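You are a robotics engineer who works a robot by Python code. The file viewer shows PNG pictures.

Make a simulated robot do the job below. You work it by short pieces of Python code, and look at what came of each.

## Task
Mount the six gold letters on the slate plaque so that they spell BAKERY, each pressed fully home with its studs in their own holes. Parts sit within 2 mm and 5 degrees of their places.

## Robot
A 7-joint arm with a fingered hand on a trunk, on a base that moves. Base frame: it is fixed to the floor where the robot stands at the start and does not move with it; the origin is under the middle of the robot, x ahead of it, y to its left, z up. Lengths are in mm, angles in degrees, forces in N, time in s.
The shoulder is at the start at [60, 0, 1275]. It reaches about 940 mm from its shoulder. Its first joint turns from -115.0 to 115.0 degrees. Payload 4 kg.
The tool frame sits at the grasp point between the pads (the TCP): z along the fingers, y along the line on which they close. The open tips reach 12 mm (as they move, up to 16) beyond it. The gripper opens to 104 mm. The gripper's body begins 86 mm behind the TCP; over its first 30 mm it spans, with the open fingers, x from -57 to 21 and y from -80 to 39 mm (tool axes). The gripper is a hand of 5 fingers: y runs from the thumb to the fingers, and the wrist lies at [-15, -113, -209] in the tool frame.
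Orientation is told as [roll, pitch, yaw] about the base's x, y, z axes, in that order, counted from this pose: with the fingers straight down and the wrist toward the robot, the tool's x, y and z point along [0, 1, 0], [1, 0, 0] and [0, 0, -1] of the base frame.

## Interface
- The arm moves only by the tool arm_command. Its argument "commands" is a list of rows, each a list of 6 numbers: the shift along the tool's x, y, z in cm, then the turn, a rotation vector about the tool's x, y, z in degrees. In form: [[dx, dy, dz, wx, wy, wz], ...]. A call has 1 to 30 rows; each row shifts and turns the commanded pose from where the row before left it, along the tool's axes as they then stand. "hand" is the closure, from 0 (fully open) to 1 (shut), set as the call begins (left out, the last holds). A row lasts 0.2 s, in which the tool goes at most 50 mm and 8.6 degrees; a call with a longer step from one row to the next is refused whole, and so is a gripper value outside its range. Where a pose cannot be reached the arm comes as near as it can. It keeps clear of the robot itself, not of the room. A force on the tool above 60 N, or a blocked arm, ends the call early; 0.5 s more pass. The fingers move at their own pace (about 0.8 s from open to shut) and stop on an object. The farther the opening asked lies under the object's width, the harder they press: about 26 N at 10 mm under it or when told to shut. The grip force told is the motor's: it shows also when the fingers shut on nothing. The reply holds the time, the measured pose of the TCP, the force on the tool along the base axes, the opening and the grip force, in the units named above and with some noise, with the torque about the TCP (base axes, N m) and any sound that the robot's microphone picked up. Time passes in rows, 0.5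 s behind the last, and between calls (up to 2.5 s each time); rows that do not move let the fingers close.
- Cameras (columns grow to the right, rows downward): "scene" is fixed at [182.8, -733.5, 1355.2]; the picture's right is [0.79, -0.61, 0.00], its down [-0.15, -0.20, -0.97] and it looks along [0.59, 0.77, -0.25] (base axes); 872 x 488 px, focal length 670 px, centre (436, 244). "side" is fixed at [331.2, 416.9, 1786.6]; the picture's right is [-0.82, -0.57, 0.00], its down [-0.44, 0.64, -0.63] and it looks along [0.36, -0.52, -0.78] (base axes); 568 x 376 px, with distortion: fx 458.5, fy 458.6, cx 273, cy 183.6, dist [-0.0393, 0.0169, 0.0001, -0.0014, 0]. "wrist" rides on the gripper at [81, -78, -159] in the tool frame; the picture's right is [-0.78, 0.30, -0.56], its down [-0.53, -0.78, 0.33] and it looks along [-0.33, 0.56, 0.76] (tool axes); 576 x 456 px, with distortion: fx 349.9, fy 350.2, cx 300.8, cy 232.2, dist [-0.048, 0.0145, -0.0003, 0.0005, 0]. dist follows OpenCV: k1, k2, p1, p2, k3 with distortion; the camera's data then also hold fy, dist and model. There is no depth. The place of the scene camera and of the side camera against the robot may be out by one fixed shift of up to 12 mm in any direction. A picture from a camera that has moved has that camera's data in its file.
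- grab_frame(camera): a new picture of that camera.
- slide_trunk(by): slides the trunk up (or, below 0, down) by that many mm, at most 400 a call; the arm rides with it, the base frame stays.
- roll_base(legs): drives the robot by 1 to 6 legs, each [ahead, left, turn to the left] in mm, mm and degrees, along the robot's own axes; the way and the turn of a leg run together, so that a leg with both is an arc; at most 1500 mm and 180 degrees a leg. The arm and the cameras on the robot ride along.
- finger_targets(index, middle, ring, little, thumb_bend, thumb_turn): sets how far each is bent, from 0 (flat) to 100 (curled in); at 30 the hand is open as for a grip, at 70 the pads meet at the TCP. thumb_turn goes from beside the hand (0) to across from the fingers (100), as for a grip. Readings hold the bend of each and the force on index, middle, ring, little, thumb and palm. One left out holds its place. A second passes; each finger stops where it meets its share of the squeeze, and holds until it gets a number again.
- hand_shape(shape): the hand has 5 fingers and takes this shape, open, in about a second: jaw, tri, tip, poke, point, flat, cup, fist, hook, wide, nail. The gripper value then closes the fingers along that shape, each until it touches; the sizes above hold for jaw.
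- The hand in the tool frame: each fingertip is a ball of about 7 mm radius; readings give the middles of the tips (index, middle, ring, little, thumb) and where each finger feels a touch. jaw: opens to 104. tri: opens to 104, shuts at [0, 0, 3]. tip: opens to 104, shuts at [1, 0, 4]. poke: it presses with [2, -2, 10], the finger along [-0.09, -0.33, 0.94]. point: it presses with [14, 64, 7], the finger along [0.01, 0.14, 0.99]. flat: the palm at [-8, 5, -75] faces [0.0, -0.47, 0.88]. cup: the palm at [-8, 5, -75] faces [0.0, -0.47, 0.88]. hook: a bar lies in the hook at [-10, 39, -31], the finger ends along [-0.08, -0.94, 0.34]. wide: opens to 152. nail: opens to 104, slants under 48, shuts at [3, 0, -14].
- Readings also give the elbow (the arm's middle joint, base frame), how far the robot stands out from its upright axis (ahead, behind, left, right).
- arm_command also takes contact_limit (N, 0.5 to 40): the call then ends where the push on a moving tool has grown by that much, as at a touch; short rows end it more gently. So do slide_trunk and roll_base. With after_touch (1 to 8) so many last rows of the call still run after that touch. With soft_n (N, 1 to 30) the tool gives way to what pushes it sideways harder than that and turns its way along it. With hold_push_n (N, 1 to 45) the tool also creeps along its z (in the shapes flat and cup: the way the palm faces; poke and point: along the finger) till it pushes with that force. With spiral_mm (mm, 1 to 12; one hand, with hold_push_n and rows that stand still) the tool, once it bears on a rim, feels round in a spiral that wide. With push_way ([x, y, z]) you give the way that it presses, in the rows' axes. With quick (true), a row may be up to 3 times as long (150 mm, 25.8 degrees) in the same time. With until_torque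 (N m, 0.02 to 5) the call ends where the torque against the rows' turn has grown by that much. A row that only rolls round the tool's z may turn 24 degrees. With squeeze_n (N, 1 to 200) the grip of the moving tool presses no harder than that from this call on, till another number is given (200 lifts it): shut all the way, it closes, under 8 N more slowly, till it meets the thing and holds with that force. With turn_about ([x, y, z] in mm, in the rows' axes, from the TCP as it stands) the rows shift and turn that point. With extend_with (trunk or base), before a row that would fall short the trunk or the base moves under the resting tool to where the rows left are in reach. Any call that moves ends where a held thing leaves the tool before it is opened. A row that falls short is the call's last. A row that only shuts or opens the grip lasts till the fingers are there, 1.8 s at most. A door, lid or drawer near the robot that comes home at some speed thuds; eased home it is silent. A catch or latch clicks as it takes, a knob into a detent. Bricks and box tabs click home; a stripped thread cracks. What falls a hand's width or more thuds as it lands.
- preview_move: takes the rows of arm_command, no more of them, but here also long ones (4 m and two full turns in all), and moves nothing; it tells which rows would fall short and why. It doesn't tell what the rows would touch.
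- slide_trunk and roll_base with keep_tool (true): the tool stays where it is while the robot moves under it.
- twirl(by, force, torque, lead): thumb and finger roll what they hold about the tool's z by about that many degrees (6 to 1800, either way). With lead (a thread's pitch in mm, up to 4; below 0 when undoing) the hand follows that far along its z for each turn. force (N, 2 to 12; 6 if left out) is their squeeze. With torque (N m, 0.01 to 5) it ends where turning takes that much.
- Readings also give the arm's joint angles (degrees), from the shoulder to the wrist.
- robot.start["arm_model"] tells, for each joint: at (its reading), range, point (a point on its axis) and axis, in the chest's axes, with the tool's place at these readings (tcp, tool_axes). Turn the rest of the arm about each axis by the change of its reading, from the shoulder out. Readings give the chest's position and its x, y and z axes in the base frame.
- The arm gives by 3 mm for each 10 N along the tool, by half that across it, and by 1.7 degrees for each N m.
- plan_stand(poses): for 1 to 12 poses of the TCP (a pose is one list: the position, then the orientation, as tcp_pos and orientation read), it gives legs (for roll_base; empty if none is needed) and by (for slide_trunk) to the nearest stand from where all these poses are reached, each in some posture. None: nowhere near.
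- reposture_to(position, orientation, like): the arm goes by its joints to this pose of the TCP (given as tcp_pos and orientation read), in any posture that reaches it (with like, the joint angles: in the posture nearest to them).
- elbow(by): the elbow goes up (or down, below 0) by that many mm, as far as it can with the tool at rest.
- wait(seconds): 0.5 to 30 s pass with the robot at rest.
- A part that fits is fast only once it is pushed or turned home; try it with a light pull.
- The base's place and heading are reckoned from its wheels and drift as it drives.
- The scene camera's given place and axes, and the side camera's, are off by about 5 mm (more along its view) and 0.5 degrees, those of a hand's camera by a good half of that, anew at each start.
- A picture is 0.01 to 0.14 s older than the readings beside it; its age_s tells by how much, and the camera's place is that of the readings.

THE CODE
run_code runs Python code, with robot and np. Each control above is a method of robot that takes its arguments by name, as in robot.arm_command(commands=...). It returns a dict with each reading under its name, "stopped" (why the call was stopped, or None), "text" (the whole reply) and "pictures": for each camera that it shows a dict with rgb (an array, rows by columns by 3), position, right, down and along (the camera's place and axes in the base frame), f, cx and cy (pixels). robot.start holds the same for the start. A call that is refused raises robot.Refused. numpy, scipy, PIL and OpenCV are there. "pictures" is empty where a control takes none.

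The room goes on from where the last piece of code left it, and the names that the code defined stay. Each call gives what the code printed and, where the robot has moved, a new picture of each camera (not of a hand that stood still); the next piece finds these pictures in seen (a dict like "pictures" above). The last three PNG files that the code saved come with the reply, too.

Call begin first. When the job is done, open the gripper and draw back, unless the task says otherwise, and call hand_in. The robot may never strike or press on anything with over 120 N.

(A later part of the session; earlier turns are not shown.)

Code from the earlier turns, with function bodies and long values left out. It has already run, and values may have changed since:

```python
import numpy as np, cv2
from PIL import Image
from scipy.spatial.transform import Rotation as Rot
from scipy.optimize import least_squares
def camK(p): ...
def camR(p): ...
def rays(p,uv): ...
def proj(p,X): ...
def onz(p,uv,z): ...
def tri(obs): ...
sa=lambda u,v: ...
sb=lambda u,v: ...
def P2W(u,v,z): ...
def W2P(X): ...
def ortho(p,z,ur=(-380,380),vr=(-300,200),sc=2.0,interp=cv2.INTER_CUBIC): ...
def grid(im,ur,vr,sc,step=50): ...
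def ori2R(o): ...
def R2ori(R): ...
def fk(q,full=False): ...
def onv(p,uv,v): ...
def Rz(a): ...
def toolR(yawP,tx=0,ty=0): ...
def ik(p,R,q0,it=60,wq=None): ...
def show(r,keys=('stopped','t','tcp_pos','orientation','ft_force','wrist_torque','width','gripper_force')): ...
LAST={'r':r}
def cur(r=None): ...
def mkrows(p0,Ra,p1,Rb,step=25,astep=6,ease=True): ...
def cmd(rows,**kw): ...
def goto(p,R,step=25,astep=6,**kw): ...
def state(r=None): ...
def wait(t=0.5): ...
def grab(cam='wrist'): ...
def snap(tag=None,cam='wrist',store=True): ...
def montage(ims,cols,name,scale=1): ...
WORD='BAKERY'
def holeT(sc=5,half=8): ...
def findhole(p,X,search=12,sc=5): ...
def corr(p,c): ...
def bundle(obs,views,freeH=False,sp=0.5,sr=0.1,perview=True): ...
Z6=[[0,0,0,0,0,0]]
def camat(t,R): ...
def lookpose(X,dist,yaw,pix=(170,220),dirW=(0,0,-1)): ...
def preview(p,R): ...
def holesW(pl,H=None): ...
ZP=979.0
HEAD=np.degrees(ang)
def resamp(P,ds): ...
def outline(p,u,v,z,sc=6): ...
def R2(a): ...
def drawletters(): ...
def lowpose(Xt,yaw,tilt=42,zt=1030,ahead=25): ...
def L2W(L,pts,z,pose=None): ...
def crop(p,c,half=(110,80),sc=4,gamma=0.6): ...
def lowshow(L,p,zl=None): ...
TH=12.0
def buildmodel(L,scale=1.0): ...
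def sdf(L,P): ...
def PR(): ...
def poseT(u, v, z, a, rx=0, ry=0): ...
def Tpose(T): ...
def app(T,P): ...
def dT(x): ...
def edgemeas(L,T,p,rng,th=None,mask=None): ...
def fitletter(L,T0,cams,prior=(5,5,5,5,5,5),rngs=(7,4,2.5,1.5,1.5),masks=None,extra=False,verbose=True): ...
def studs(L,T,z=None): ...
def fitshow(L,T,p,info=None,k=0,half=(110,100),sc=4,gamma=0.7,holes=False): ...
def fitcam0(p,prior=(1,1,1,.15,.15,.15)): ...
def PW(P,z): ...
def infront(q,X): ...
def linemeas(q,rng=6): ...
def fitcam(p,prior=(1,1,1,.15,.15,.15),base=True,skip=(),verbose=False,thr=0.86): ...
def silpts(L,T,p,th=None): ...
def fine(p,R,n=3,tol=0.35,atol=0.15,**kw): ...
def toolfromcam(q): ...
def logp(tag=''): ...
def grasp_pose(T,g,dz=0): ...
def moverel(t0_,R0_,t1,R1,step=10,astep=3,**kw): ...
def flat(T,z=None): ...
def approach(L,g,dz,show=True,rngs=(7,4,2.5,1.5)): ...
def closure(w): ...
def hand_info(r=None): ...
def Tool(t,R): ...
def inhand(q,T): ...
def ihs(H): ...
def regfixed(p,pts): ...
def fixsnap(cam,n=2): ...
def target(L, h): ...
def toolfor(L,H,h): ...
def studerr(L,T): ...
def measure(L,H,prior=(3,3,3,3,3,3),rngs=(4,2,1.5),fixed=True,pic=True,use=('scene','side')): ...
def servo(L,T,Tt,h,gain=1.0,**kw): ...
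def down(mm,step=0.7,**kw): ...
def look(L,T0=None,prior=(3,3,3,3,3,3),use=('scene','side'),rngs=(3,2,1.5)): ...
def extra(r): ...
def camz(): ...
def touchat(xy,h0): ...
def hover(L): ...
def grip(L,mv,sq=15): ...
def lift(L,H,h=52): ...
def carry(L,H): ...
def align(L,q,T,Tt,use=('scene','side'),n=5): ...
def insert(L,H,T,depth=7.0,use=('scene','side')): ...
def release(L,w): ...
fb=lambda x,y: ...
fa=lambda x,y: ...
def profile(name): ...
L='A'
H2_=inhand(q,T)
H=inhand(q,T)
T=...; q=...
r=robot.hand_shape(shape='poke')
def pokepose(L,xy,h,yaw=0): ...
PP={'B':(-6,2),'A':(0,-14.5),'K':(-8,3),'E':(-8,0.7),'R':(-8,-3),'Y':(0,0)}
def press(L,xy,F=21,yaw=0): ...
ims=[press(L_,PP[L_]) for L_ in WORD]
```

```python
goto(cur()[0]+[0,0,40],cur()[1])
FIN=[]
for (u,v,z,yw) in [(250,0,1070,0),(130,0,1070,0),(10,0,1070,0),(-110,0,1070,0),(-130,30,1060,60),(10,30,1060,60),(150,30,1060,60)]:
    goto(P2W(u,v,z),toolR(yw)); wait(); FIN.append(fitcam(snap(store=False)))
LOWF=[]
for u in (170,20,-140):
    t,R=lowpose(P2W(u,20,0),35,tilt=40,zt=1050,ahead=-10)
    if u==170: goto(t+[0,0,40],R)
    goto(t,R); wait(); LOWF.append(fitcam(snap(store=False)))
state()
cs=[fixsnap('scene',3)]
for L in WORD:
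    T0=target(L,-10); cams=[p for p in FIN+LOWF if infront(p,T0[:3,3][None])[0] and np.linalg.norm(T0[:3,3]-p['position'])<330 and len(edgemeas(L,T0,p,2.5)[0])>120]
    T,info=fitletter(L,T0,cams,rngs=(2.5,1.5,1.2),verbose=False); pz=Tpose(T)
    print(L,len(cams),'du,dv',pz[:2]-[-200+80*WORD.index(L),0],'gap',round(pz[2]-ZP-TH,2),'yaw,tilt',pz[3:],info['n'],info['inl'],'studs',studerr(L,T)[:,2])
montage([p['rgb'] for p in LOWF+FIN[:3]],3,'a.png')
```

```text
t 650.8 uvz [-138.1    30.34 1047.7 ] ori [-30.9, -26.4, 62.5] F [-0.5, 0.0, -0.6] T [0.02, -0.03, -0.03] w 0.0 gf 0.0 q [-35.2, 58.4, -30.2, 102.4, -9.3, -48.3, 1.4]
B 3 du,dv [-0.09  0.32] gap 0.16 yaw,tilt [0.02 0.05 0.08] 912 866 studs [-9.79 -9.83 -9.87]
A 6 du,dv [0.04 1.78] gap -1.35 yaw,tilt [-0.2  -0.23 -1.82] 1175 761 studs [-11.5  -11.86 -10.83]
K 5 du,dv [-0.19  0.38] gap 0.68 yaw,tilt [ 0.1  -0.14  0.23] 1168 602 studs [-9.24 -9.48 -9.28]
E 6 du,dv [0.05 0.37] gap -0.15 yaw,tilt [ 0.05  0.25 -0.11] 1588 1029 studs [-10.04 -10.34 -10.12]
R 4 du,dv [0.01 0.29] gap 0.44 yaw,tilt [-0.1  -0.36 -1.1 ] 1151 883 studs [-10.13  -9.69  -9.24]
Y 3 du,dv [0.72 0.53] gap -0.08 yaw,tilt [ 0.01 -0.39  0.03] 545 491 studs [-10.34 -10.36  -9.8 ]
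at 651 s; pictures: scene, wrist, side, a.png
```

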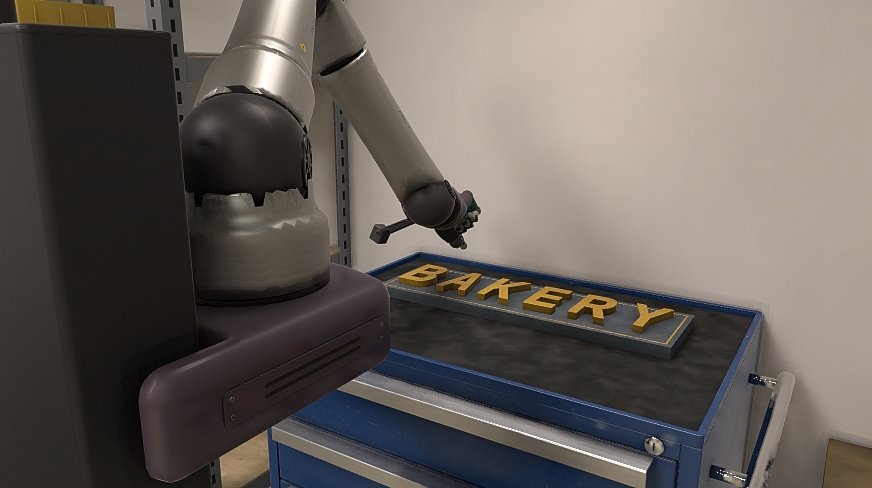

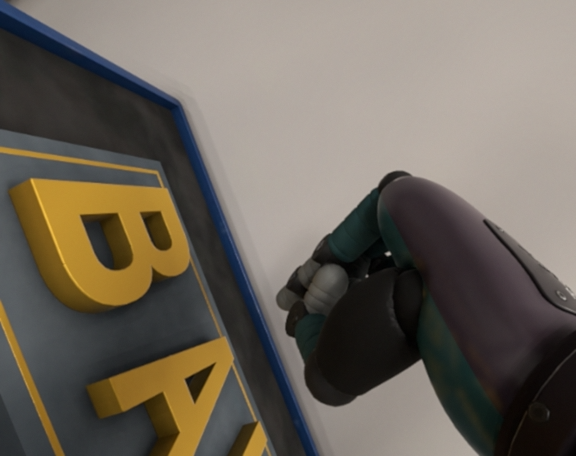

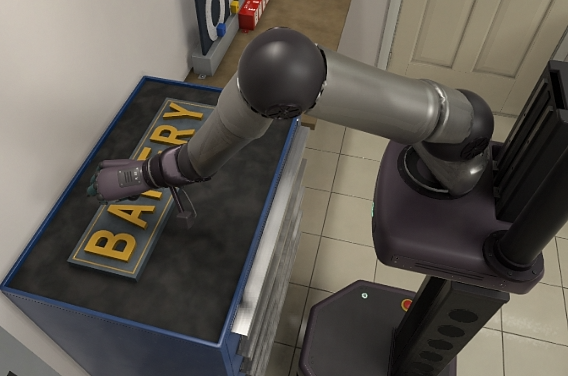

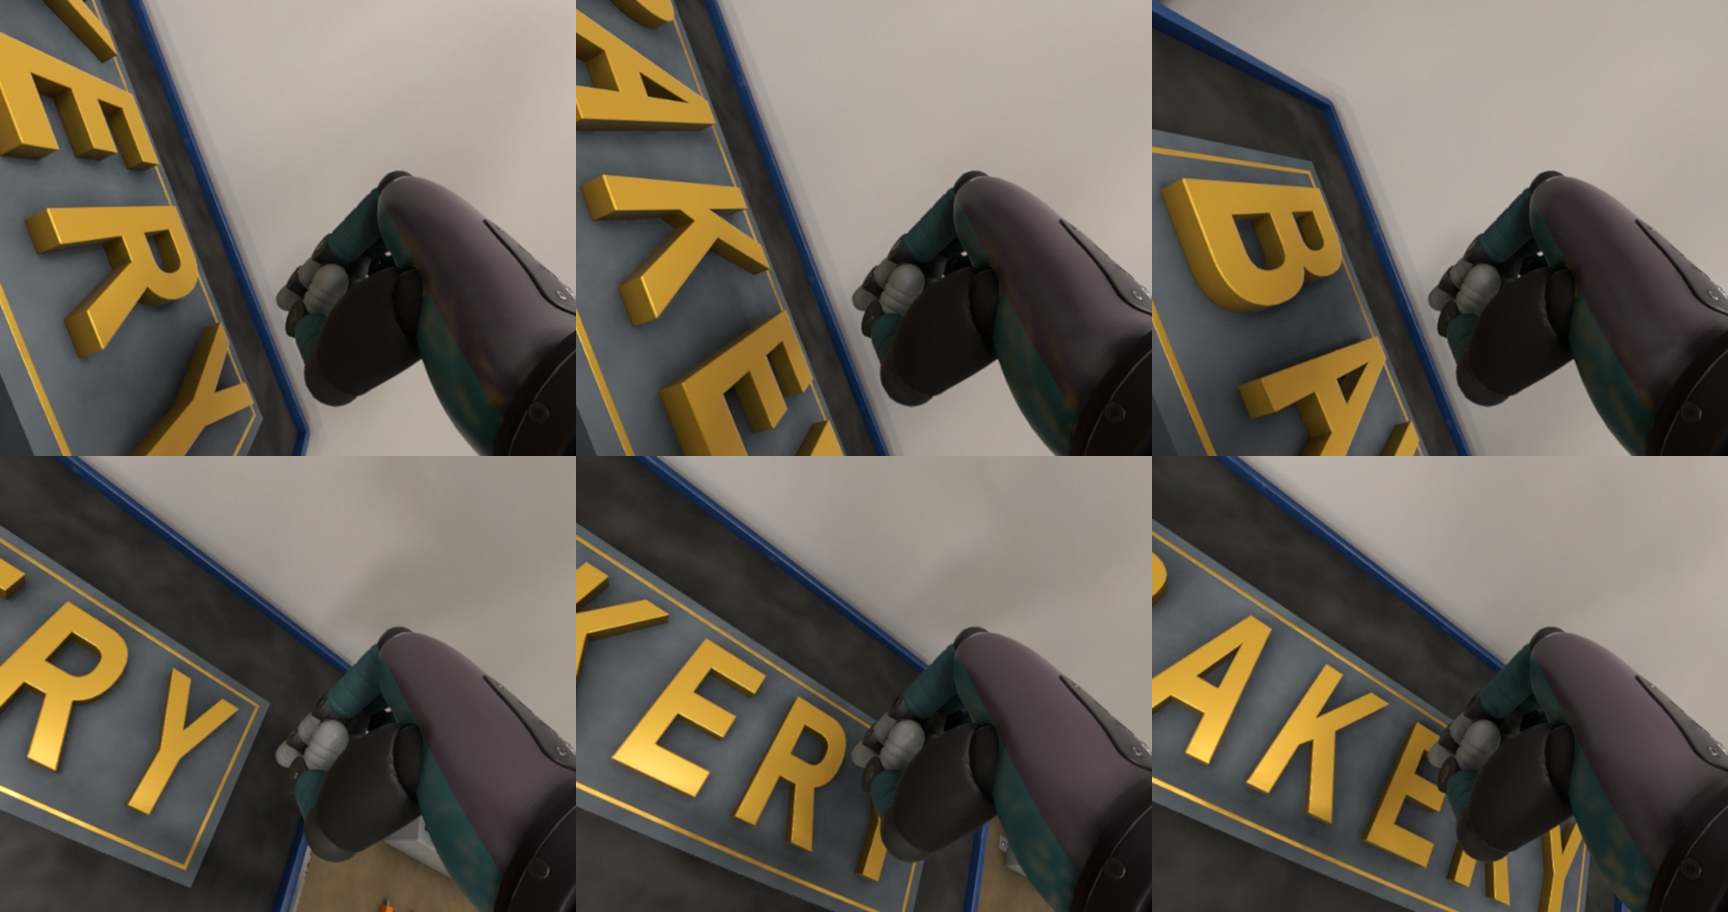

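```python
t,R=cur(); goto(t+[0,0,70],R); goto(P2W(-20,-60,1160),toolR(20))
r=robot.hand_shape(shape='jaw'); LAST['r']=r; cmd(Z6*3,hand=0); wait(); FIN.append(fitcam(snap(store=False)))
goto(P2W(120,-120,1170),toolR(20)); wait(); FIN.append(fitcam(snap(store=False)))
goto(P2W(290,-270,1215),toolR(0)); wait(); state(); print('elbow',W2P(LAST['r']['elbow']),LAST['r']['elbow'][2])
cs=[fixsnap('scene',3),fixsnap('side',3)]
for L in WORD:
    T,info=fitletter(L,target(L,-10),cs,rngs=(2,1.5,1.2),verbose=False); pz=Tpose(T)
    print('fixed',L,'du,dv',pz[:2]-[-200+80*WORD.index(L),0],'gap',round(pz[2]-ZP-TH,2),'yaw,tilt',pz[3:],info['n'],info['inl'])
V=FIN+LOWF; nv=len(V); x=np.zeros(6*nv+36+1)
for rng in (3.5,2,1.5):
    cams=[corr(p,x[6*i:6*i+6]) for i,p in enumerate(V)]; Ts={L:target(L,-10)@dT(x[6*nv+6*j:6*nv+6*j+6]) for j,L in enumerate(WORD)}
    LM=[linemeas(p,5) for p in cams]; EM=[]
    for i,p in enumerate(cams):
        for j,L in enumerate(WORD):
            if infront(p,Ts[L][:3,3][None])[0] and np.linalg.norm(Ts[L][:3,3]-p['position'])<420:
                X,e,n,b=edgemeas(L,Ts[L],p,rng)
                if len(X)>60: EM.append((i,L,X[::2],e[::2],n[::2]))
    def res(x):
        cams=[corr(p,x[6*i:6*i+6]) for i,p in enumerate(V)]; Ts={L:target(L,-10)@dT(x[6*nv+6*j:6*nv+6*j+6]) for j,L in enumerate(WORD)}
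        o=[((proj(c_,PW(m[:,:2],ZP))-m[:,2:4])*m[:,4:]).sum(1)/0.12 for c_,m in zip(cams,LM)]
        o+=[(((proj(cams[i],app(Ts[L],X))-e)*n).sum(1)+x[-1])/0.35 for i,L,X,e,n in EM]
        o.append(x[:6*nv]/np.tile([1.5]*3+[.2]*3,nv)); o.append(x[6*nv:]/5)
        return np.concatenate(o)
    so=least_squares(res,x,loss='soft_l1',max_nfev=12); x=so.x
print('rms',np.sqrt(np.mean(so.fun**2)))
for j,L in enumerate(WORD): print('bundle',L,x[6*nv+6*j:6*nv+6*j+6])
Image.fromarray(grid(ortho(cs[1],ZP+TH,(-280,280),(-100,100),3),(-280,280),(-100,100),3,40)).save('a.png')
Image.fromarray(cs[0]['rgb'][245:365,370:700]).resize((1650,600),Image.BICUBIC).save('b.png')
```

```text
t 666.2 uvz [ 292.54 -269.72 1215.1 ] ori [0.2, 0.0, 20.2] F [-0.4, -0.3, -0.6] T [0.04, 0.02, 0.03] w 96.9 gf 0.1 q [24.5, 15.0, -36.4, 110.6, -124.0, -50.7, 86.5]
elbow [  39.48 -504.85] 1612.7
fixed B du,dv [0.29 0.32] gap 0.01 yaw,tilt [-0.14 -0.02 -0.55] 442 429
fixed A du,dv [-0.04 -3.45] gap 1.27 yaw,tilt [-0.47 -0.09 -2.73] 357 334
fixed K du,dv [0.47 0.18] gap 0.11 yaw,tilt [-0.09 -0.1  -0.24] 423 418
fixed E du,dv [ 0.17 -0.09] gap -0.02 yaw,tilt [ 0.07 -0.32 -0.67] 375 353
fixed R du,dv [ 0.09 -0.3 ] gap 0.08 yaw,tilt [-0.02 -0.41 -0.53] 420 412
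fixed Y du,dv [ 0.32 -0.67] gap 0.14 yaw,tilt [-0.07 -0.36  0.23] 349 349
rms 1.326968047942871
bundle B [ 0.    0.12  0.61  0.16  0.06 -0.03]
bundle A [ 0.1   0.29  0.61  0.29 -0.39  0.04]
bundle K [0.21 0.19 0.73 0.22 0.04 0.12]
bundle E [ 0.16  0.09  0.57  0.31 -0.01  0.28]
bundle R [ 0.14  0.1   0.62 -0.05  0.34 -0.07]
bundle Y [ 0.82  0.26 -0.28  0.4   0.3   0.11]
at 668 s; pictures: scene, wrist, side, a.png, b.png
```

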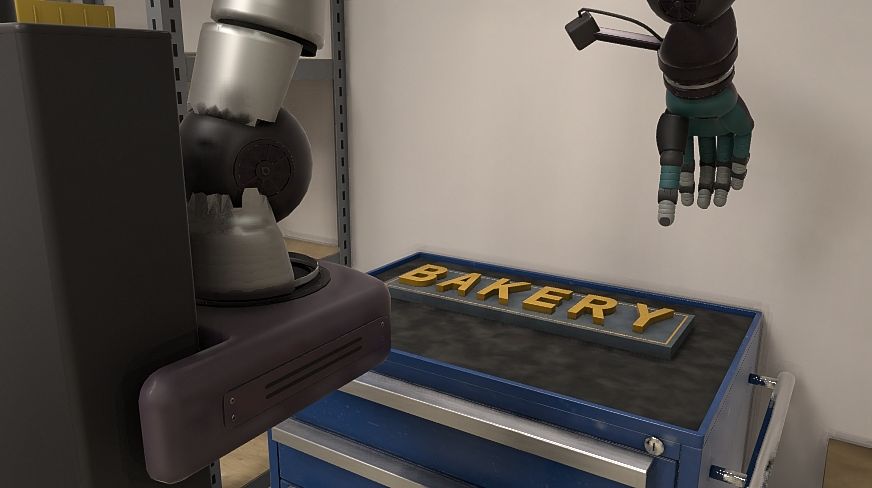

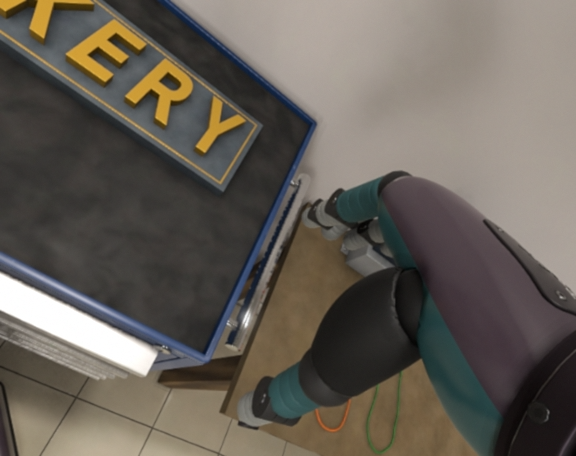

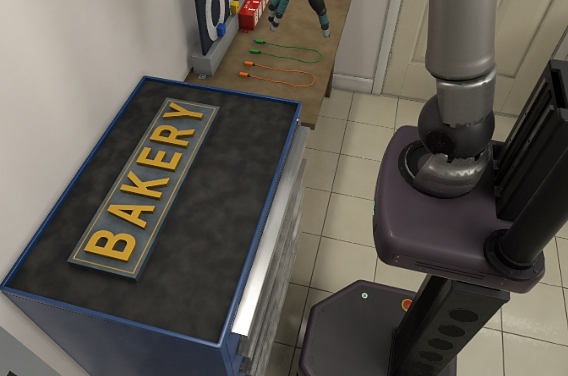

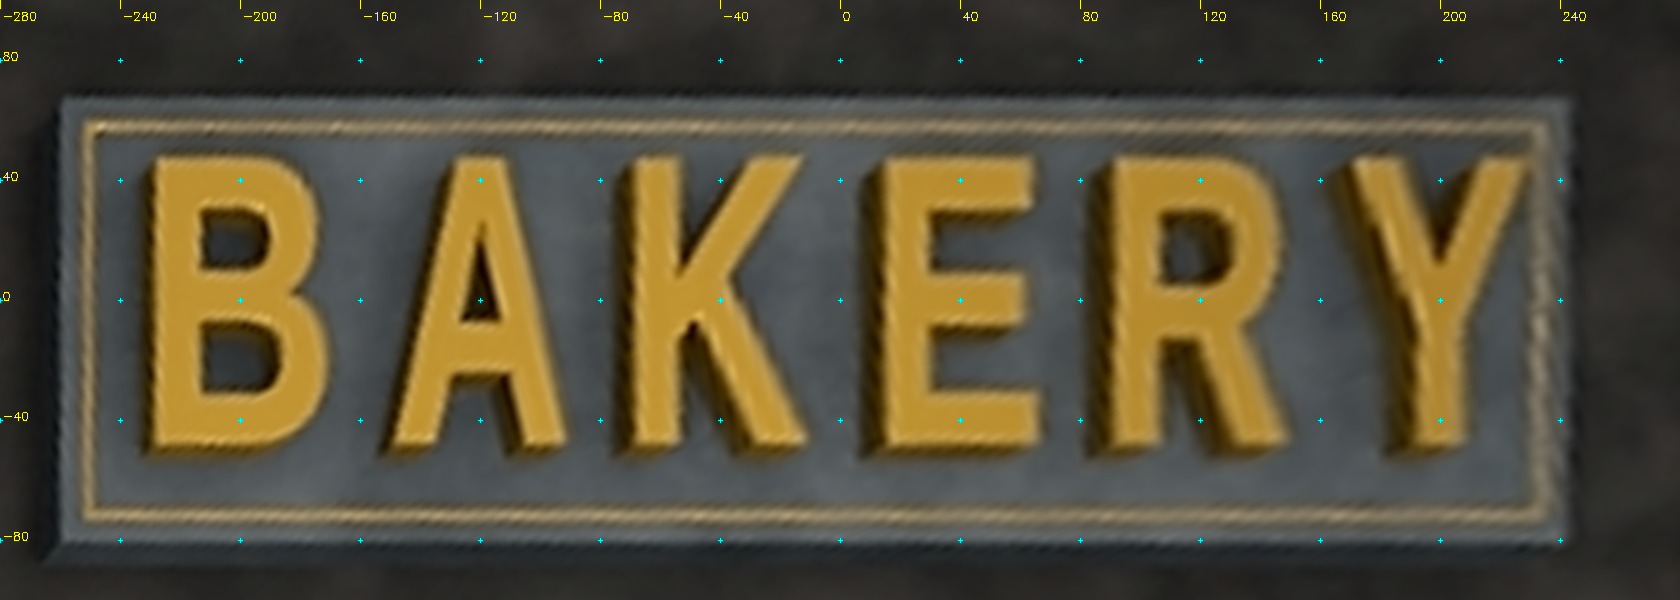

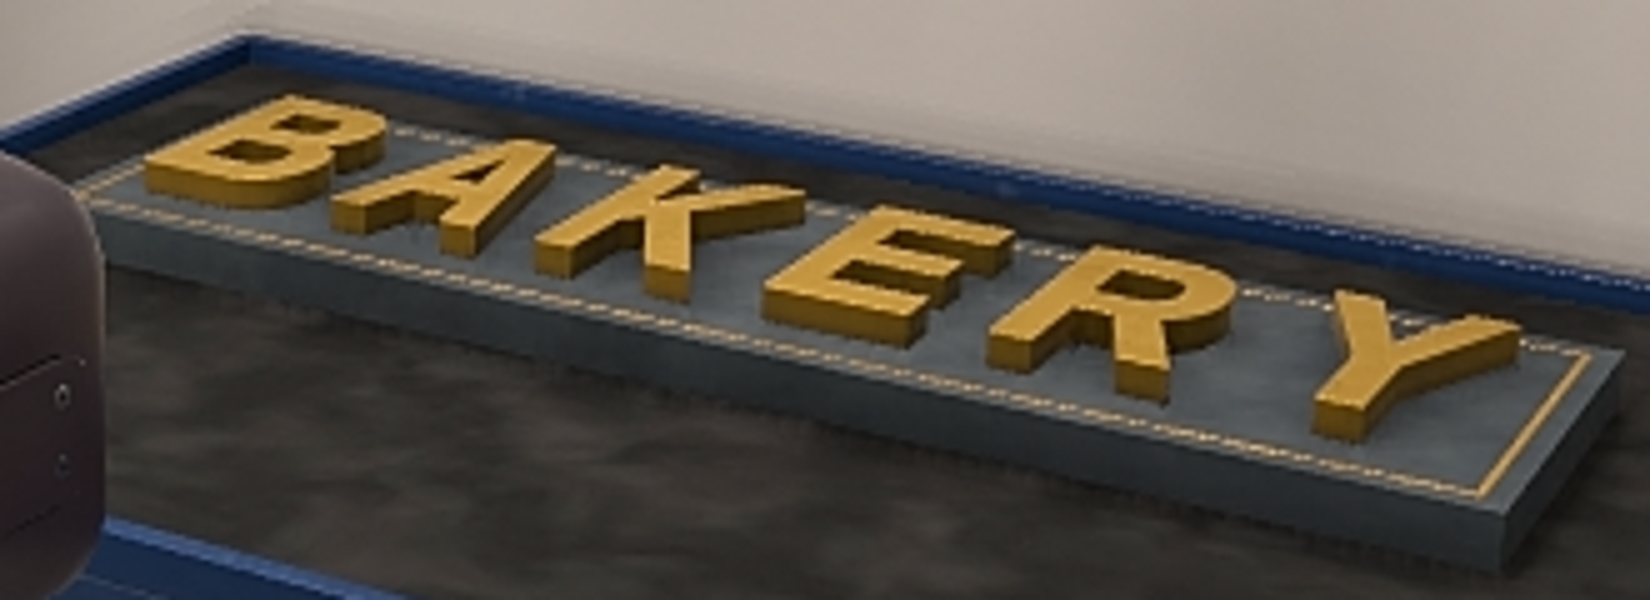

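```python
goto(P2W(200,-80,1090),toolR(-20))
r=robot.hand_shape(shape='tri'); LAST['r']=r
def pulltest(L,g,sq=9):
    T0=target(L,-10); t,R=grasp_pose(T0,g,3.4); print(preview(t,R).split('\n')[0])
    goto(t+[0,0,45],R,hand=closure(g[3])); goto(t+[0,0,16],R); wait()
    q=fitcam(snap(store=False)); T,_=fitletter(L,T0,q,prior=(3,3,.3,.1,.1,1),rngs=(4,2,1.5),verbose=False); t0_,R0_=toolfromcam(q); t1,R1=grasp_pose(flat(T),g,3.4)
    r=moverel(t0_,R0_,t1,R1,2,2,contact_limit=2.5); r=wait()
    if r['mean force'][2]>1.2: down(-0.8)
    cmd(Z6*2,hand=1,squeeze_n=5); wait(1); cmd(Z6*2,hand=1,squeeze_n=sq); r=wait(1); hand_info(); f0=r['mean force'][2]; state()
    cs=[fixsnap('scene',1)]
    def lz():
        q=fitcam(snap(store=False)); T,_=fitletter(L,T0,[q,fixsnap('scene',1)],prior=(1,1,3,2,2,1),rngs=(3,2,1.2),verbose=False); return Tpose(T),toolfromcam(q)[0][2]
    print('f0',f0,*lz()); n=0
    for i in range(4):
        down(-0.8); n+=0.8; r=wait(1); print('up',round(n,1),'Fz',r['mean force'][2],*lz(),extra(r))
        if r['mean force'][2]<-3: break
    down(n-0.4,contact_limit=5); cmd(Z6*4,hand=closure(g[3])); down(-32,step=4)
pulltest('Y',(-0.3,-14,-90,34))
```

```text
goto err [-0.95  3.3   1.5 ] 0.37276770638401646
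would fall short: row 1 (row 1: joint 7 at its end (1 is at the shoulder); short by 59.0 mm and 34.0 degrees; another posture of the arm reaches the last pose; with extend_with the robot looks for a place from which the rows are in reach)
goto err [-29.66  -9.34  26.3 ] 34.74282581582663
goto err [-29.46  -9.44  55.3 ] 34.74282581582663
{'width': 0.2, 'gripper_force': 9.0, 'finger forces': [0.1, 0.0, 0.0, 0.0, 0.0, 0.0], 'fingertips': [[9.0, 2.7, 3.7], [-8.8, 2.6, 2.6], [-25.4, -5.2, -66.1], [-37.2, -4.8, -69.8], [0.0, -4.4, 1.8]]}
t 687.9 uvz [ 193.49  -46.52 1049.7 ] ori [2.4, -0.7, -36.0] F [-0.8, -0.1, 0.2] T [0.04, -0.01, 0.0] w 0.2 gf 9.0 q [-33.5, 82.6, -80.4, 95.8, -89.1, -42.5, 172.2]
f0 0.07 [200.44   0.17 991.01  -0.16  -0.42  -0.15] 1050.1970514385644
up 0.8 Fz -0.12 [200.46   0.23 990.99  -0.18  -0.47  -0.22] 1051.3943942251294 []
up 1.6 Fz 0.07 [200.43   0.15 991.    -0.2   -0.39  -0.17] 1052.7723661334828 []
up 2.4 Fz 0.11 [200.44   0.15 991.01  -0.2   -0.39  -0.15] 1053.2377898986695 []
up 3.2 Fz -0.01 [200.44   0.18 990.99  -0.2   -0.4   -0.23] 1053.2427981197582 []
at 699 s; pictures: scene, wrist, side
```

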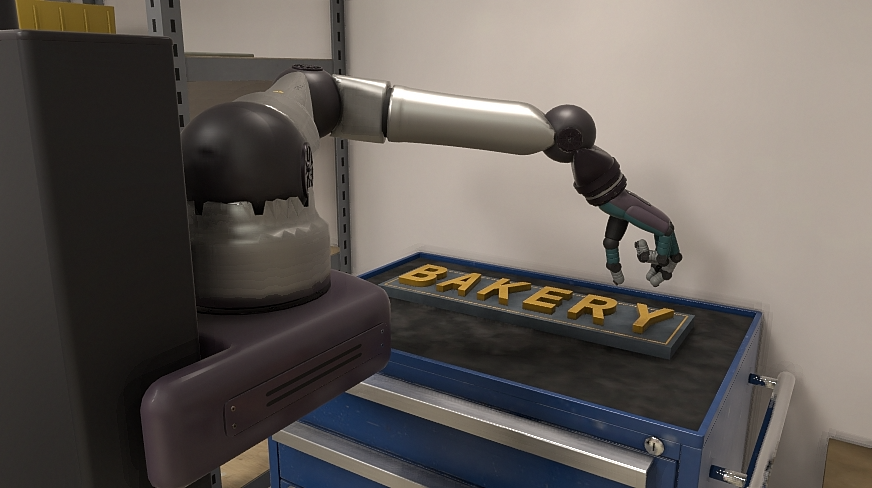

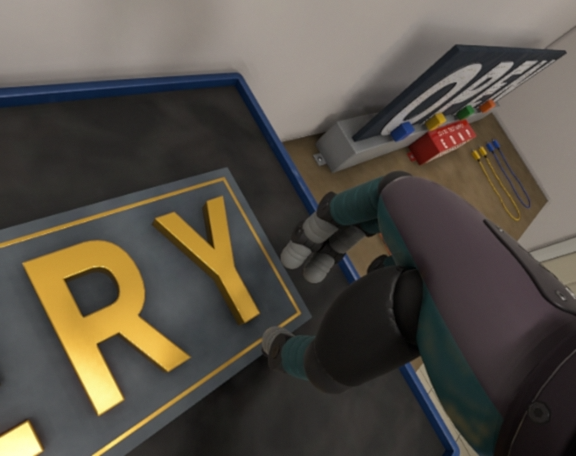

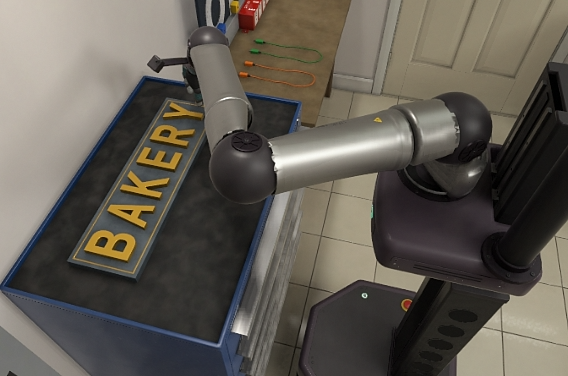

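```python
r=goto(P2W(170,-120,1170),toolR(-10)); state(); print(extra(r))
r=goto(P2W(120,-170,1190),toolR(0)); state(); print(extra(r))
try:
    r=robot.reposture_to(position=[float(x) for x in P2W(120,-170,1200)],orientation=[0,0,float(HEAD)],like=[25,20,5,118,38,8,-50]); LAST['r']=r; state(); print(extra(r))
except robot.Refused as e: print('refused',e)
t,R=grasp_pose(target('Y',-10),(-0.3,-14,-90),3.4); print(preview(t,R).split('\n')[0])
```

```text
t 701.4 uvz [ 171.43 -120.46 1167.7 ] ori [0.3, 0.0, 10.3] F [0.0, -0.5, -0.3] T [-0.03, -0.05, -0.02] w 35.7 gf 0.0 q [-32.3, 63.2, -89.5, 109.7, -79.0, -68.3, 104.7]
[]
t 702.8 uvz [ 118.68 -170.38 1190.4 ] ori [-0.3, -0.3, 20.2] F [-0.4, -0.2, -0.1] T [-0.01, 0.04, 0.0] w 35.7 gf 0.0 q [-42.5, 58.3, -96.7, 119.3, -83.3, -73.6, 95.2]
[]
t 706.6 uvz [ 119.96 -171.82 1199.8 ] ori [0.1, -0.1, 20.3] F [0.7, -0.6, 0.6] T [0.0, -0.02, 0.02] w 35.7 gf 0.0 q [37.0, 9.1, 14.2, 118.3, 33.6, 21.9, -51.8]
[]
every row is in reach
at 707 s; pictures: scene, wrist, side
```

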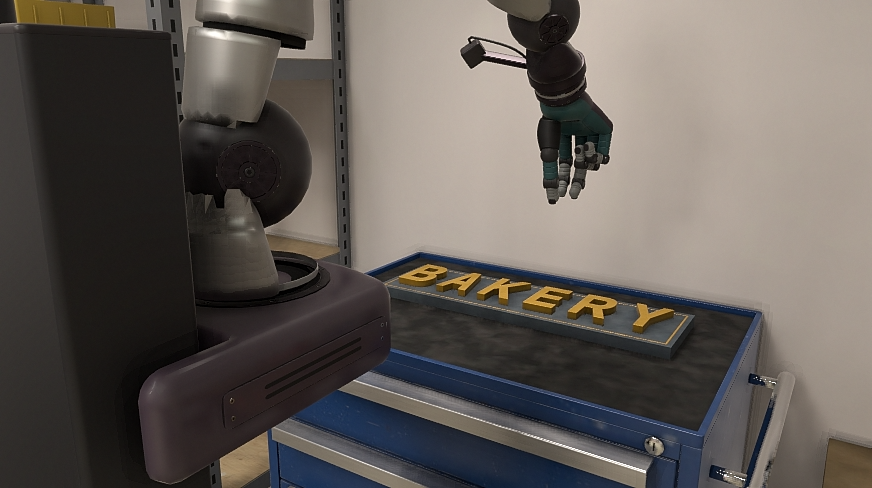

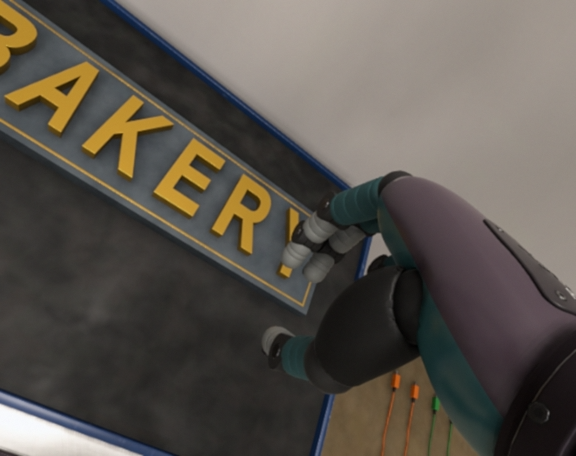

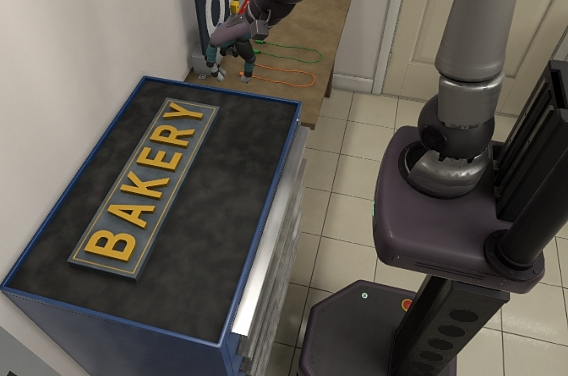

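```python
_goto=goto
def goto(p,R,step=25,astep=6,**kw):
    r=_goto(p,R,step,astep,**kw); p1,R1=cur()
    if np.linalg.norm(p1-p)>6 or np.degrees(Rot.from_matrix(R1.T@R).magnitude())>2.5: raise RuntimeError('pose not reached')
    return r
goto(P2W(190,-60,1090),toolR(-40))
pulltest('Y',(-0.3,-14,-90,34))
```

```text
goto err [3.35 1.49 0.2 ] 0.227569733035642
every row is in reach
{'width': 12.9, 'gripper_force': 8.8, 'finger forces': [3.3, 5.2, 0.0, 0.0, 6.7, 0.0], 'fingertips': [[8.8, 14.5, 4.5], [-9.4, 11.3, 3.8], [-25.4, -4.0, -64.4], [-36.8, -5.3, -70.6], [-0.3, -13.0, 1.8]], 'touch': [[10.4, 9.2, 4.3], [-9.1, 6.6, 4.3], None, None, [-0.3, -8.1, 1.6]]}
t 720.5 uvz [200.86 -11.83 992.8 ] ori [0.0, 0.1, -69.9] F [0.7, -1.9, -0.3] T [-0.01, 0.01, -0.01] w 12.9 gf 8.8 q [-22.1, 79.6, -61.6, 70.9, 32.2, 47.4, 68.8]
f0 0.23 [200.5   -0.47 991.15  -0.25  -0.44   1.07] 993.516755424284
up 0.8 Fz 0.05 [200.48  -0.47 991.14  -0.25  -0.38   1.08] 993.606959615043 []
up 1.6 Fz -1.57 [200.47  -0.59 991.15  -0.3   -0.44   1.23] 993.8929652570697 []
up 2.4 Fz -3.73 [200.33  -0.64 990.91  -0.25  -0.3    0.79] 994.3793574853937 []
at 730 s; pictures: scene, wrist, side
```

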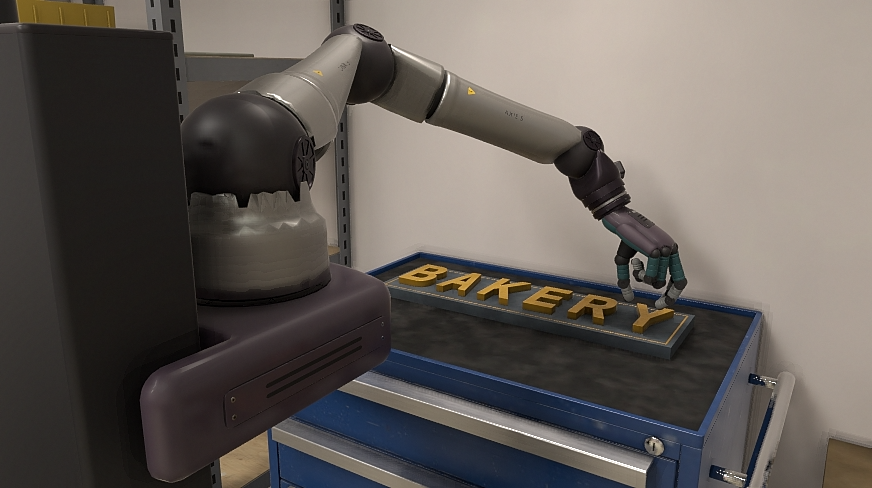

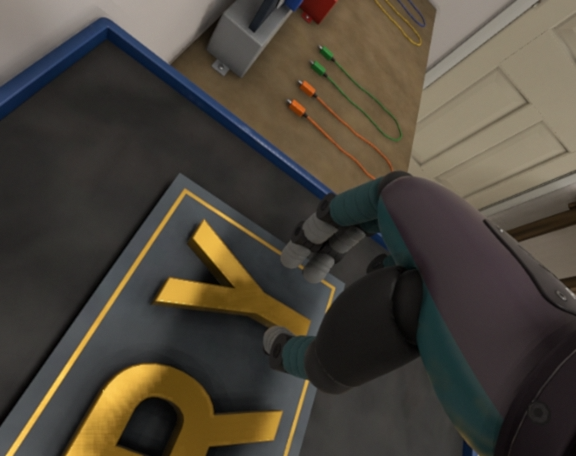

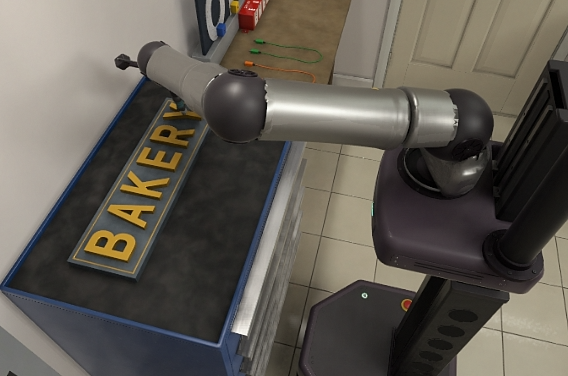

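```python
goto(cur()[0]+[0,0,25],cur()[1])
r=robot.hand_shape(shape='tip'); LAST['r']=r
GP={'R':(-7.1,-8.5,-90,53),'E':(-2,0.7,-90,57),'K':(-12.6,7,-90,43),'A':(0,-9,-90,53),'B':(-3.8,2.7,-90,55)}
for L_ in 'REK':
    print('---',L_); pulltest(L_,GP[L_])
print('elbow',W2P(LAST['r']['elbow']),LAST['r']['elbow'][2])
```

```text
--- R
every row is in reach
{'width': 37.9, 'gripper_force': 8.9, 'finger forces': [7.4, 0.0, 0.0, 0.0, 9.6, 0.1], 'fingertips': [[-0.9, 26.7, 4.2], [-9.2, -2.2, -58.2], [-24.9, -4.3, -65.1], [-37.3, -5.9, -70.1], [0.4, -26.0, 2.9]], 'touch': [[2.4, 24.6, 4.8], None, None, None, [1.1, -20.5, 3.6]]}
t 741.7 uvz [113.08  -7.36 991.7 ] ori [0.2, -0.1, -70.1] F [-1.0, 1.7, 1.1] T [0.01, -0.02, -0.01] w 37.9 gf 8.9 q [-31.7, 80.5, -62.6, 71.6, 32.1, 52.1, 76.7]
f0 0.22 [120.37  -0.39 990.84  -0.23  -0.28   0.11] 992.2036092446749
up 0.8 Fz 0.21 [120.42  -0.38 990.9   -0.22  -0.26   0.17] 992.2103149967096 []
up 1.6 Fz -3.41 [120.5   -0.39 990.87  -0.27  -0.36   0.18] 992.5617285211772 []
--- E
every row is in reach
{'width': 41.1, 'gripper_force': 9.3, 'finger forces': [8.1, 0.1, 0.1, 0.0, 7.5, 0.0], 'fingertips': [[0.0, 26.9, 4.1], [-8.8, -1.3, -57.7], [-24.4, -3.4, -64.3], [-36.7, -5.2, -70.5], [-0.2, -27.7, 3.7]], 'touch': [[-0.2, 22.5, 3.7], None, None, None, [0.0, -23.5, 3.6]]}
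t 759.5 uvz [ 37.66   0.01 993.4 ] ori [-0.1, -0.3, -69.5] F [0.2, -0.3, -0.6] T [-0.02, 0.01, 0.03] w 41.1 gf 9.3 q [-37.8, 81.7, -63.3, 67.8, 31.2, 58.4, 83.4]
f0 0.1 [ 40.66  -0.22 991.14   0.15  -0.25  -0.09] 993.2662648587412
up 0.8 Fz 0.3 [ 40.67  -0.23 991.15   0.12  -0.2   -0.03] 993.6312118668111 []
up 1.6 Fz -3.14 [ 40.6   -0.31 991.12   0.13  -0.25   0.01] 994.3216262621129 []
--- K
every row is in reach
{'width': 24.7, 'gripper_force': 8.8, 'finger forces': [9.5, 0.0, 0.0, 0.0, 8.0, 0.0], 'fingertips': [[0.0, 19.9, 4.4], [-8.3, -2.6, -58.5], [-25.9, -4.7, -64.8], [-37.2, -6.5, -70.7], [0.0, -20.9, 3.0]], 'touch': [[2.2, 17.5, 6.1], None, None, None, [-0.4, -16.3, 3.1]]}
t 778.8 uvz [-52.36   7.65 993.  ] ori [0.1, -0.2, -70.1] F [0.2, -0.2, 2.2] T [-0.03, -0.04, -0.02] w 24.7 gf 8.8 q [-42.9, 83.7, -64.4, 59.7, 31.4, 68.0, 92.0]
f0 1.81 [-39.23   0.05 991.14  -0.09  -0.02   0.19] 992.798563962782
up 0.8 Fz 0.31 [-39.28   0.07 991.13  -0.16  -0.02   0.2 ] 992.9418606900359 []
up 1.6 Fz 0.12 [-39.26   0.04 991.1   -0.12  -0.04   0.17] 992.9256798053606 []
up 2.4 Fz -2.02 [-39.61   0.04 990.98  -0.12  -0.11   0.09] 993.3009465646677 []
up 3.2 Fz -1.24 [-39.83  -0.74 993.24   0.51   1.62  -0.31] 995.4046984861925 ['heard: pop']
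elbow [-233.49 -337.27] 1334.2
at 790 s; pictures: scene, wrist, side
```

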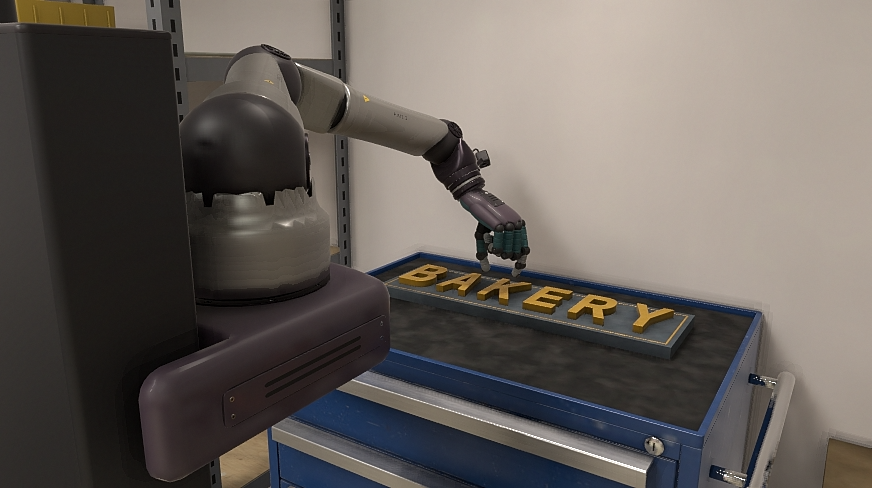

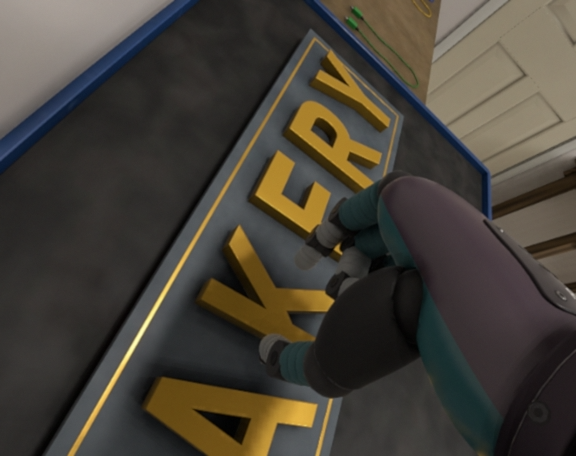

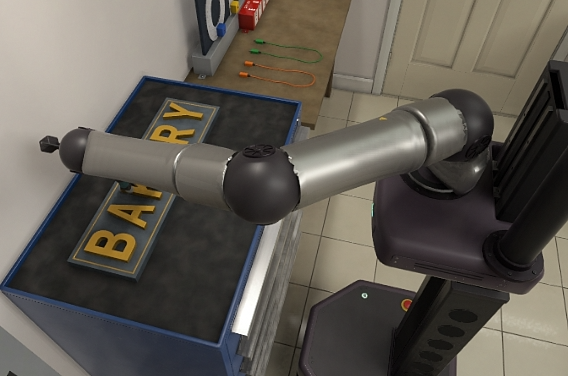

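```python
goto(cur()[0]+[0,0,30],cur()[1]); goto(P2W(-45,-10,1060),toolR(0))
r=robot.hand_shape(shape='poke'); LAST['r']=r; wait(1)
def press(L,xy,F=20,yaw=0):
    t,R=pokepose(L,xy,7,yaw); goto(t+[0,0,14],R)
    q=fitcam(snap(store=False)); t0_,R0_=toolfromcam(q); moverel(t0_,R0_,t,R,5,2)
    r=down(12,step=1,contact_limit=3); log=[]; snd=[('touch',x) for x in extra(r) if 'heard' in x]
    if not r['stopped']: print('no contact'); down(-20,step=4); return
    for i in range(8):
        r=down(2,step=0.7); r2=wait(); snd+=[(i,x) for x in extra(r)+extra(r2)]
        log.append((r2['mean force'][2],float(camz()[0][2].round(1))))
        if r2['mean force'][2]>F: break
    print(L,xy,log,snd)
    r=down(-10,step=1.5); r2=down(-16,step=5); print(extra(r),extra(r2))
press('K',(-9,2))
q,T=look('K')
```

```text
STOP: stopped in row 9: the force on the tool changed by as much as was asked; the commanded pose now lies on the row's line, as far along as the tool got
K (-9, 2) [(2.98, 1002.9), (7.62, 1002.8), (12.96, 1002.8), (16.81, 1002.7), (19.93, 1002.8), (23.01, 1002.7)] [('touch', 'heard: snap')]
[] []
K wrist [-39.88   0.08 991.49   0.04   0.28  -0.01] n 258 249 holes 0 61 err [ 0.12  0.17 -9.51  0.1   0.19 -9.31  0.15  0.19 -9.7 ]
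K joint [-39.69   0.25 990.92  -0.09  -0.11  -0.23] [262, 258, 127] 601 err [  0.4    0.24 -10.16   0.47   0.18 -10.09   0.34   0.18  -9.94]
at 815 s; pictures: scene, wrist, side, a.png
```

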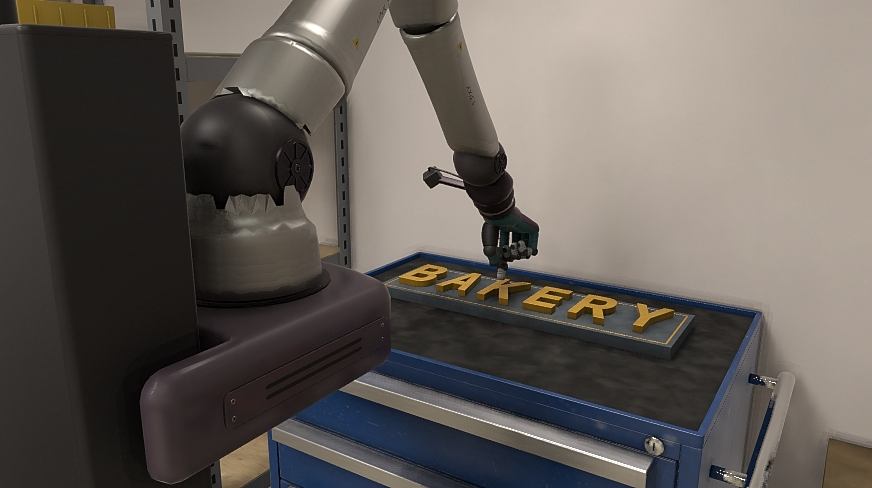

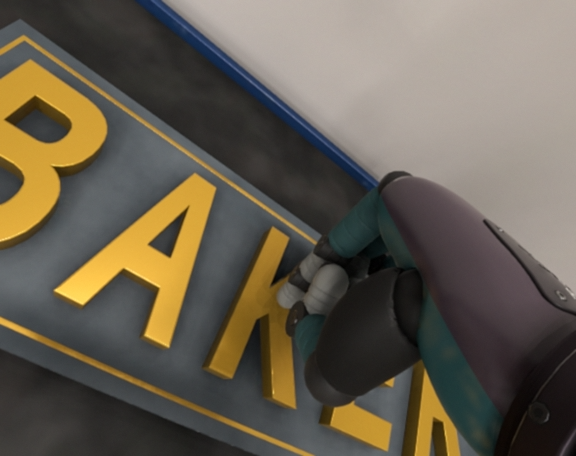

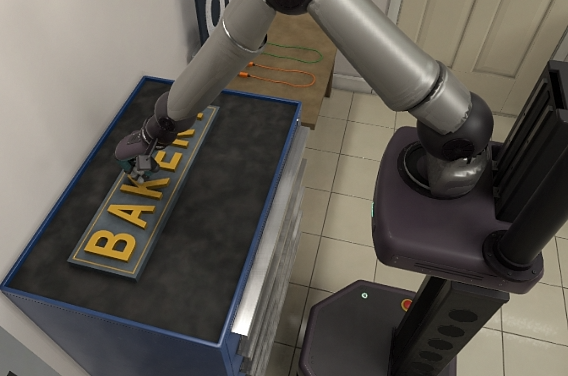

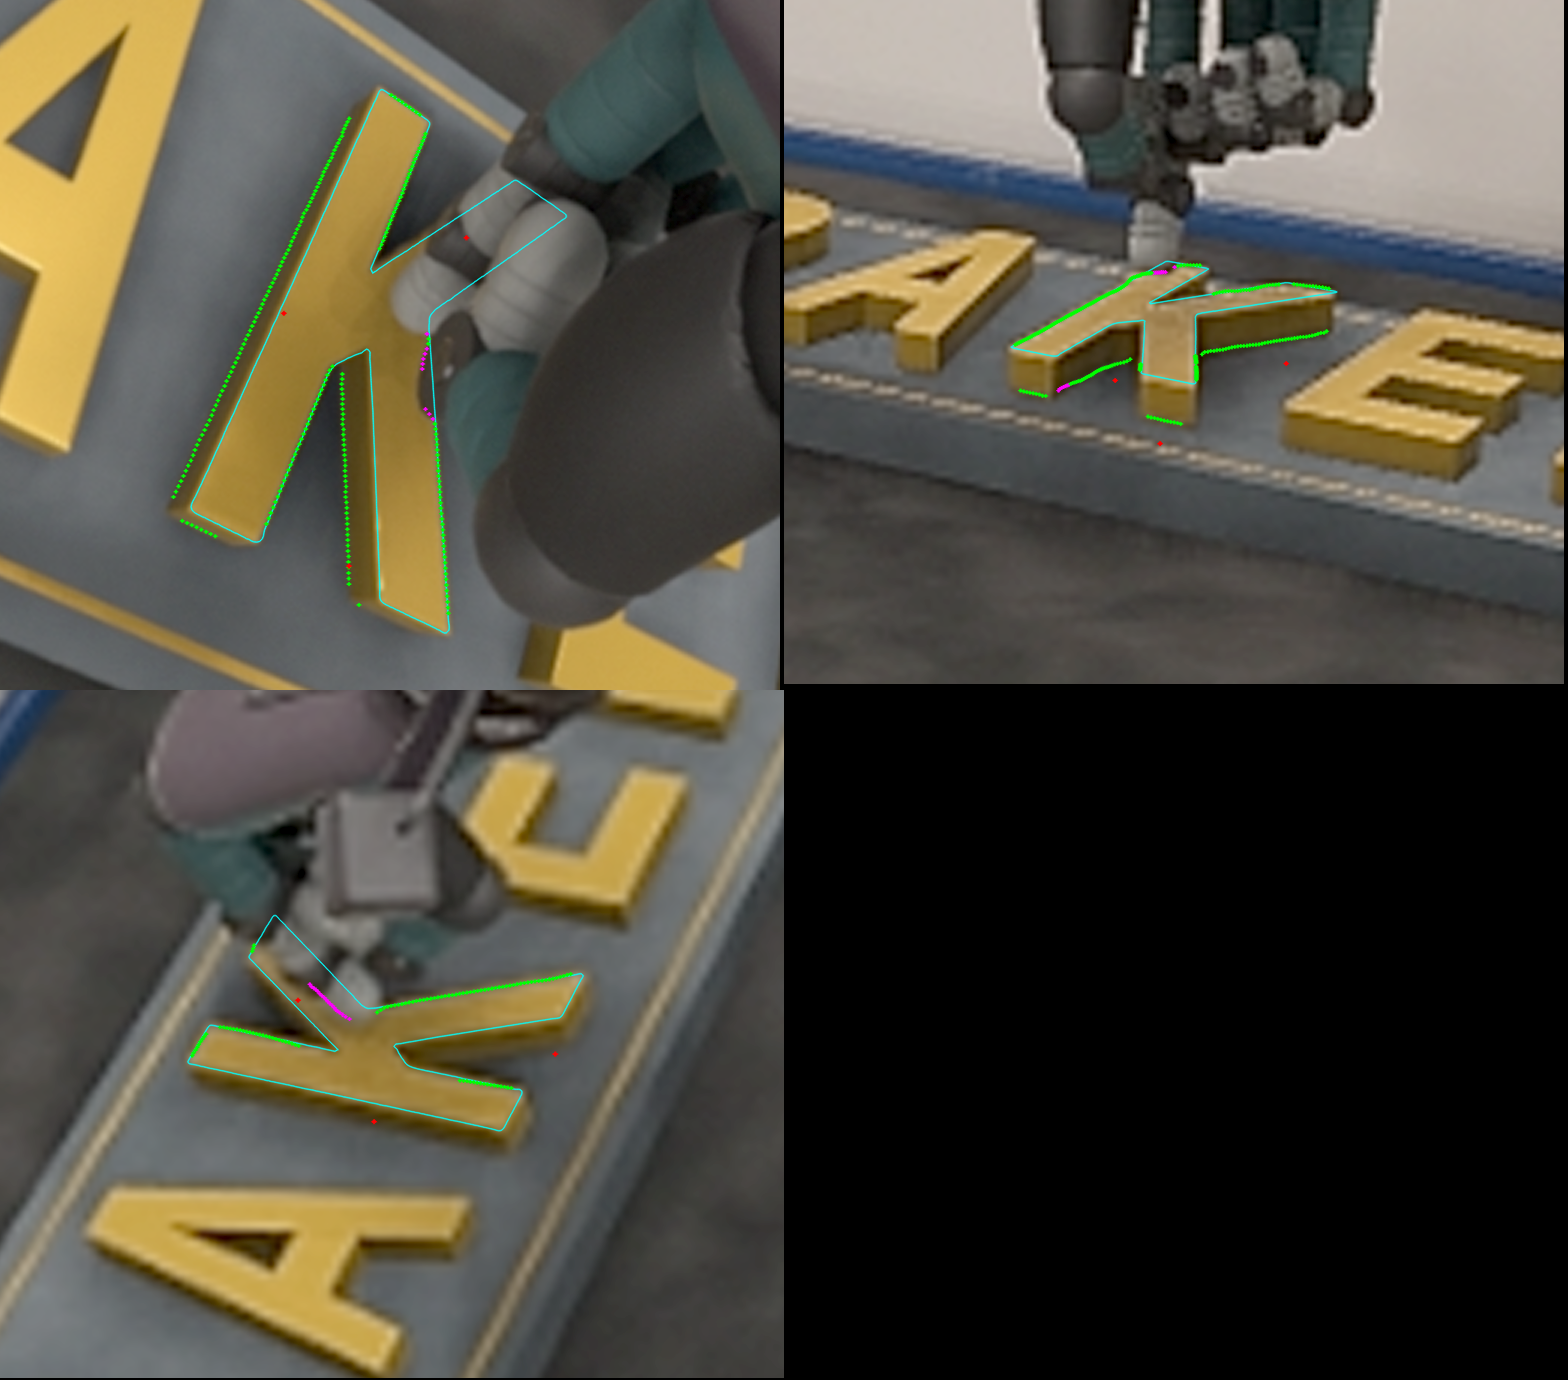

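```python
HEARD=[]
_cmd=cmd
def cmd(rows,**kw):
    r=_cmd(rows,**kw); HEARD.extend((r['t'],x) for x in extra(r) if 'heard' in x); return r
PP.update({'B':(-12,2),'E':(-12,0.7),'R':(-11,-3),'Y':(-1,0),'A':(-1,-14.5)})
for L_ in 'BAERY': press(L_,PP[L_],F=11)
print(HEARD)
```

```text
STOP: stopped in row 10: the force on the tool changed by as much as was asked; the commanded pose now lies on the row's line, as far along as the tool got
B (-12, 2) [(5.31, 1002.5), (9.85, 1002.6), (14.14, 1002.2)] []
[] []
STOP: stopped in row 9: the force on the tool changed by as much as was asked; the commanded pose now lies on the row's line, as far along as the tool got
A (-1, -14.5) [(4.08, 1003.1), (8.15, 1003.2), (11.95, 1003.0)] []
[] []
STOP: stopped in row 10: the force on the tool changed by as much as was asked; the commanded pose now lies on the row's line, as far along as the tool got
E (-12, 0.7) [(5.47, 1003.2), (9.61, 1003.1), (10.02, 1002.3), (10.79, 1000.0), (11.85, 999.7)] []
[] []
STOP: stopped in row 9: the force on the tool changed by as much as was asked; the commanded pose now lies on the row's line, as far along as the tool got
R (-11, -3) [(3.06, 1003.0), (7.7, 1003.0), (11.03, 1002.8)] []
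[] []
STOP: stopped in row 9: the force on the tool changed by as much as was asked; the commanded pose now lies on the row's line, as far along as the tool got
Y (-1, 0) [(3.14, 1002.7), (7.88, 1002.2), (12.48, 1002.3)] []
[] []
[]
at 889 s; pictures: scene, wrist, side
```

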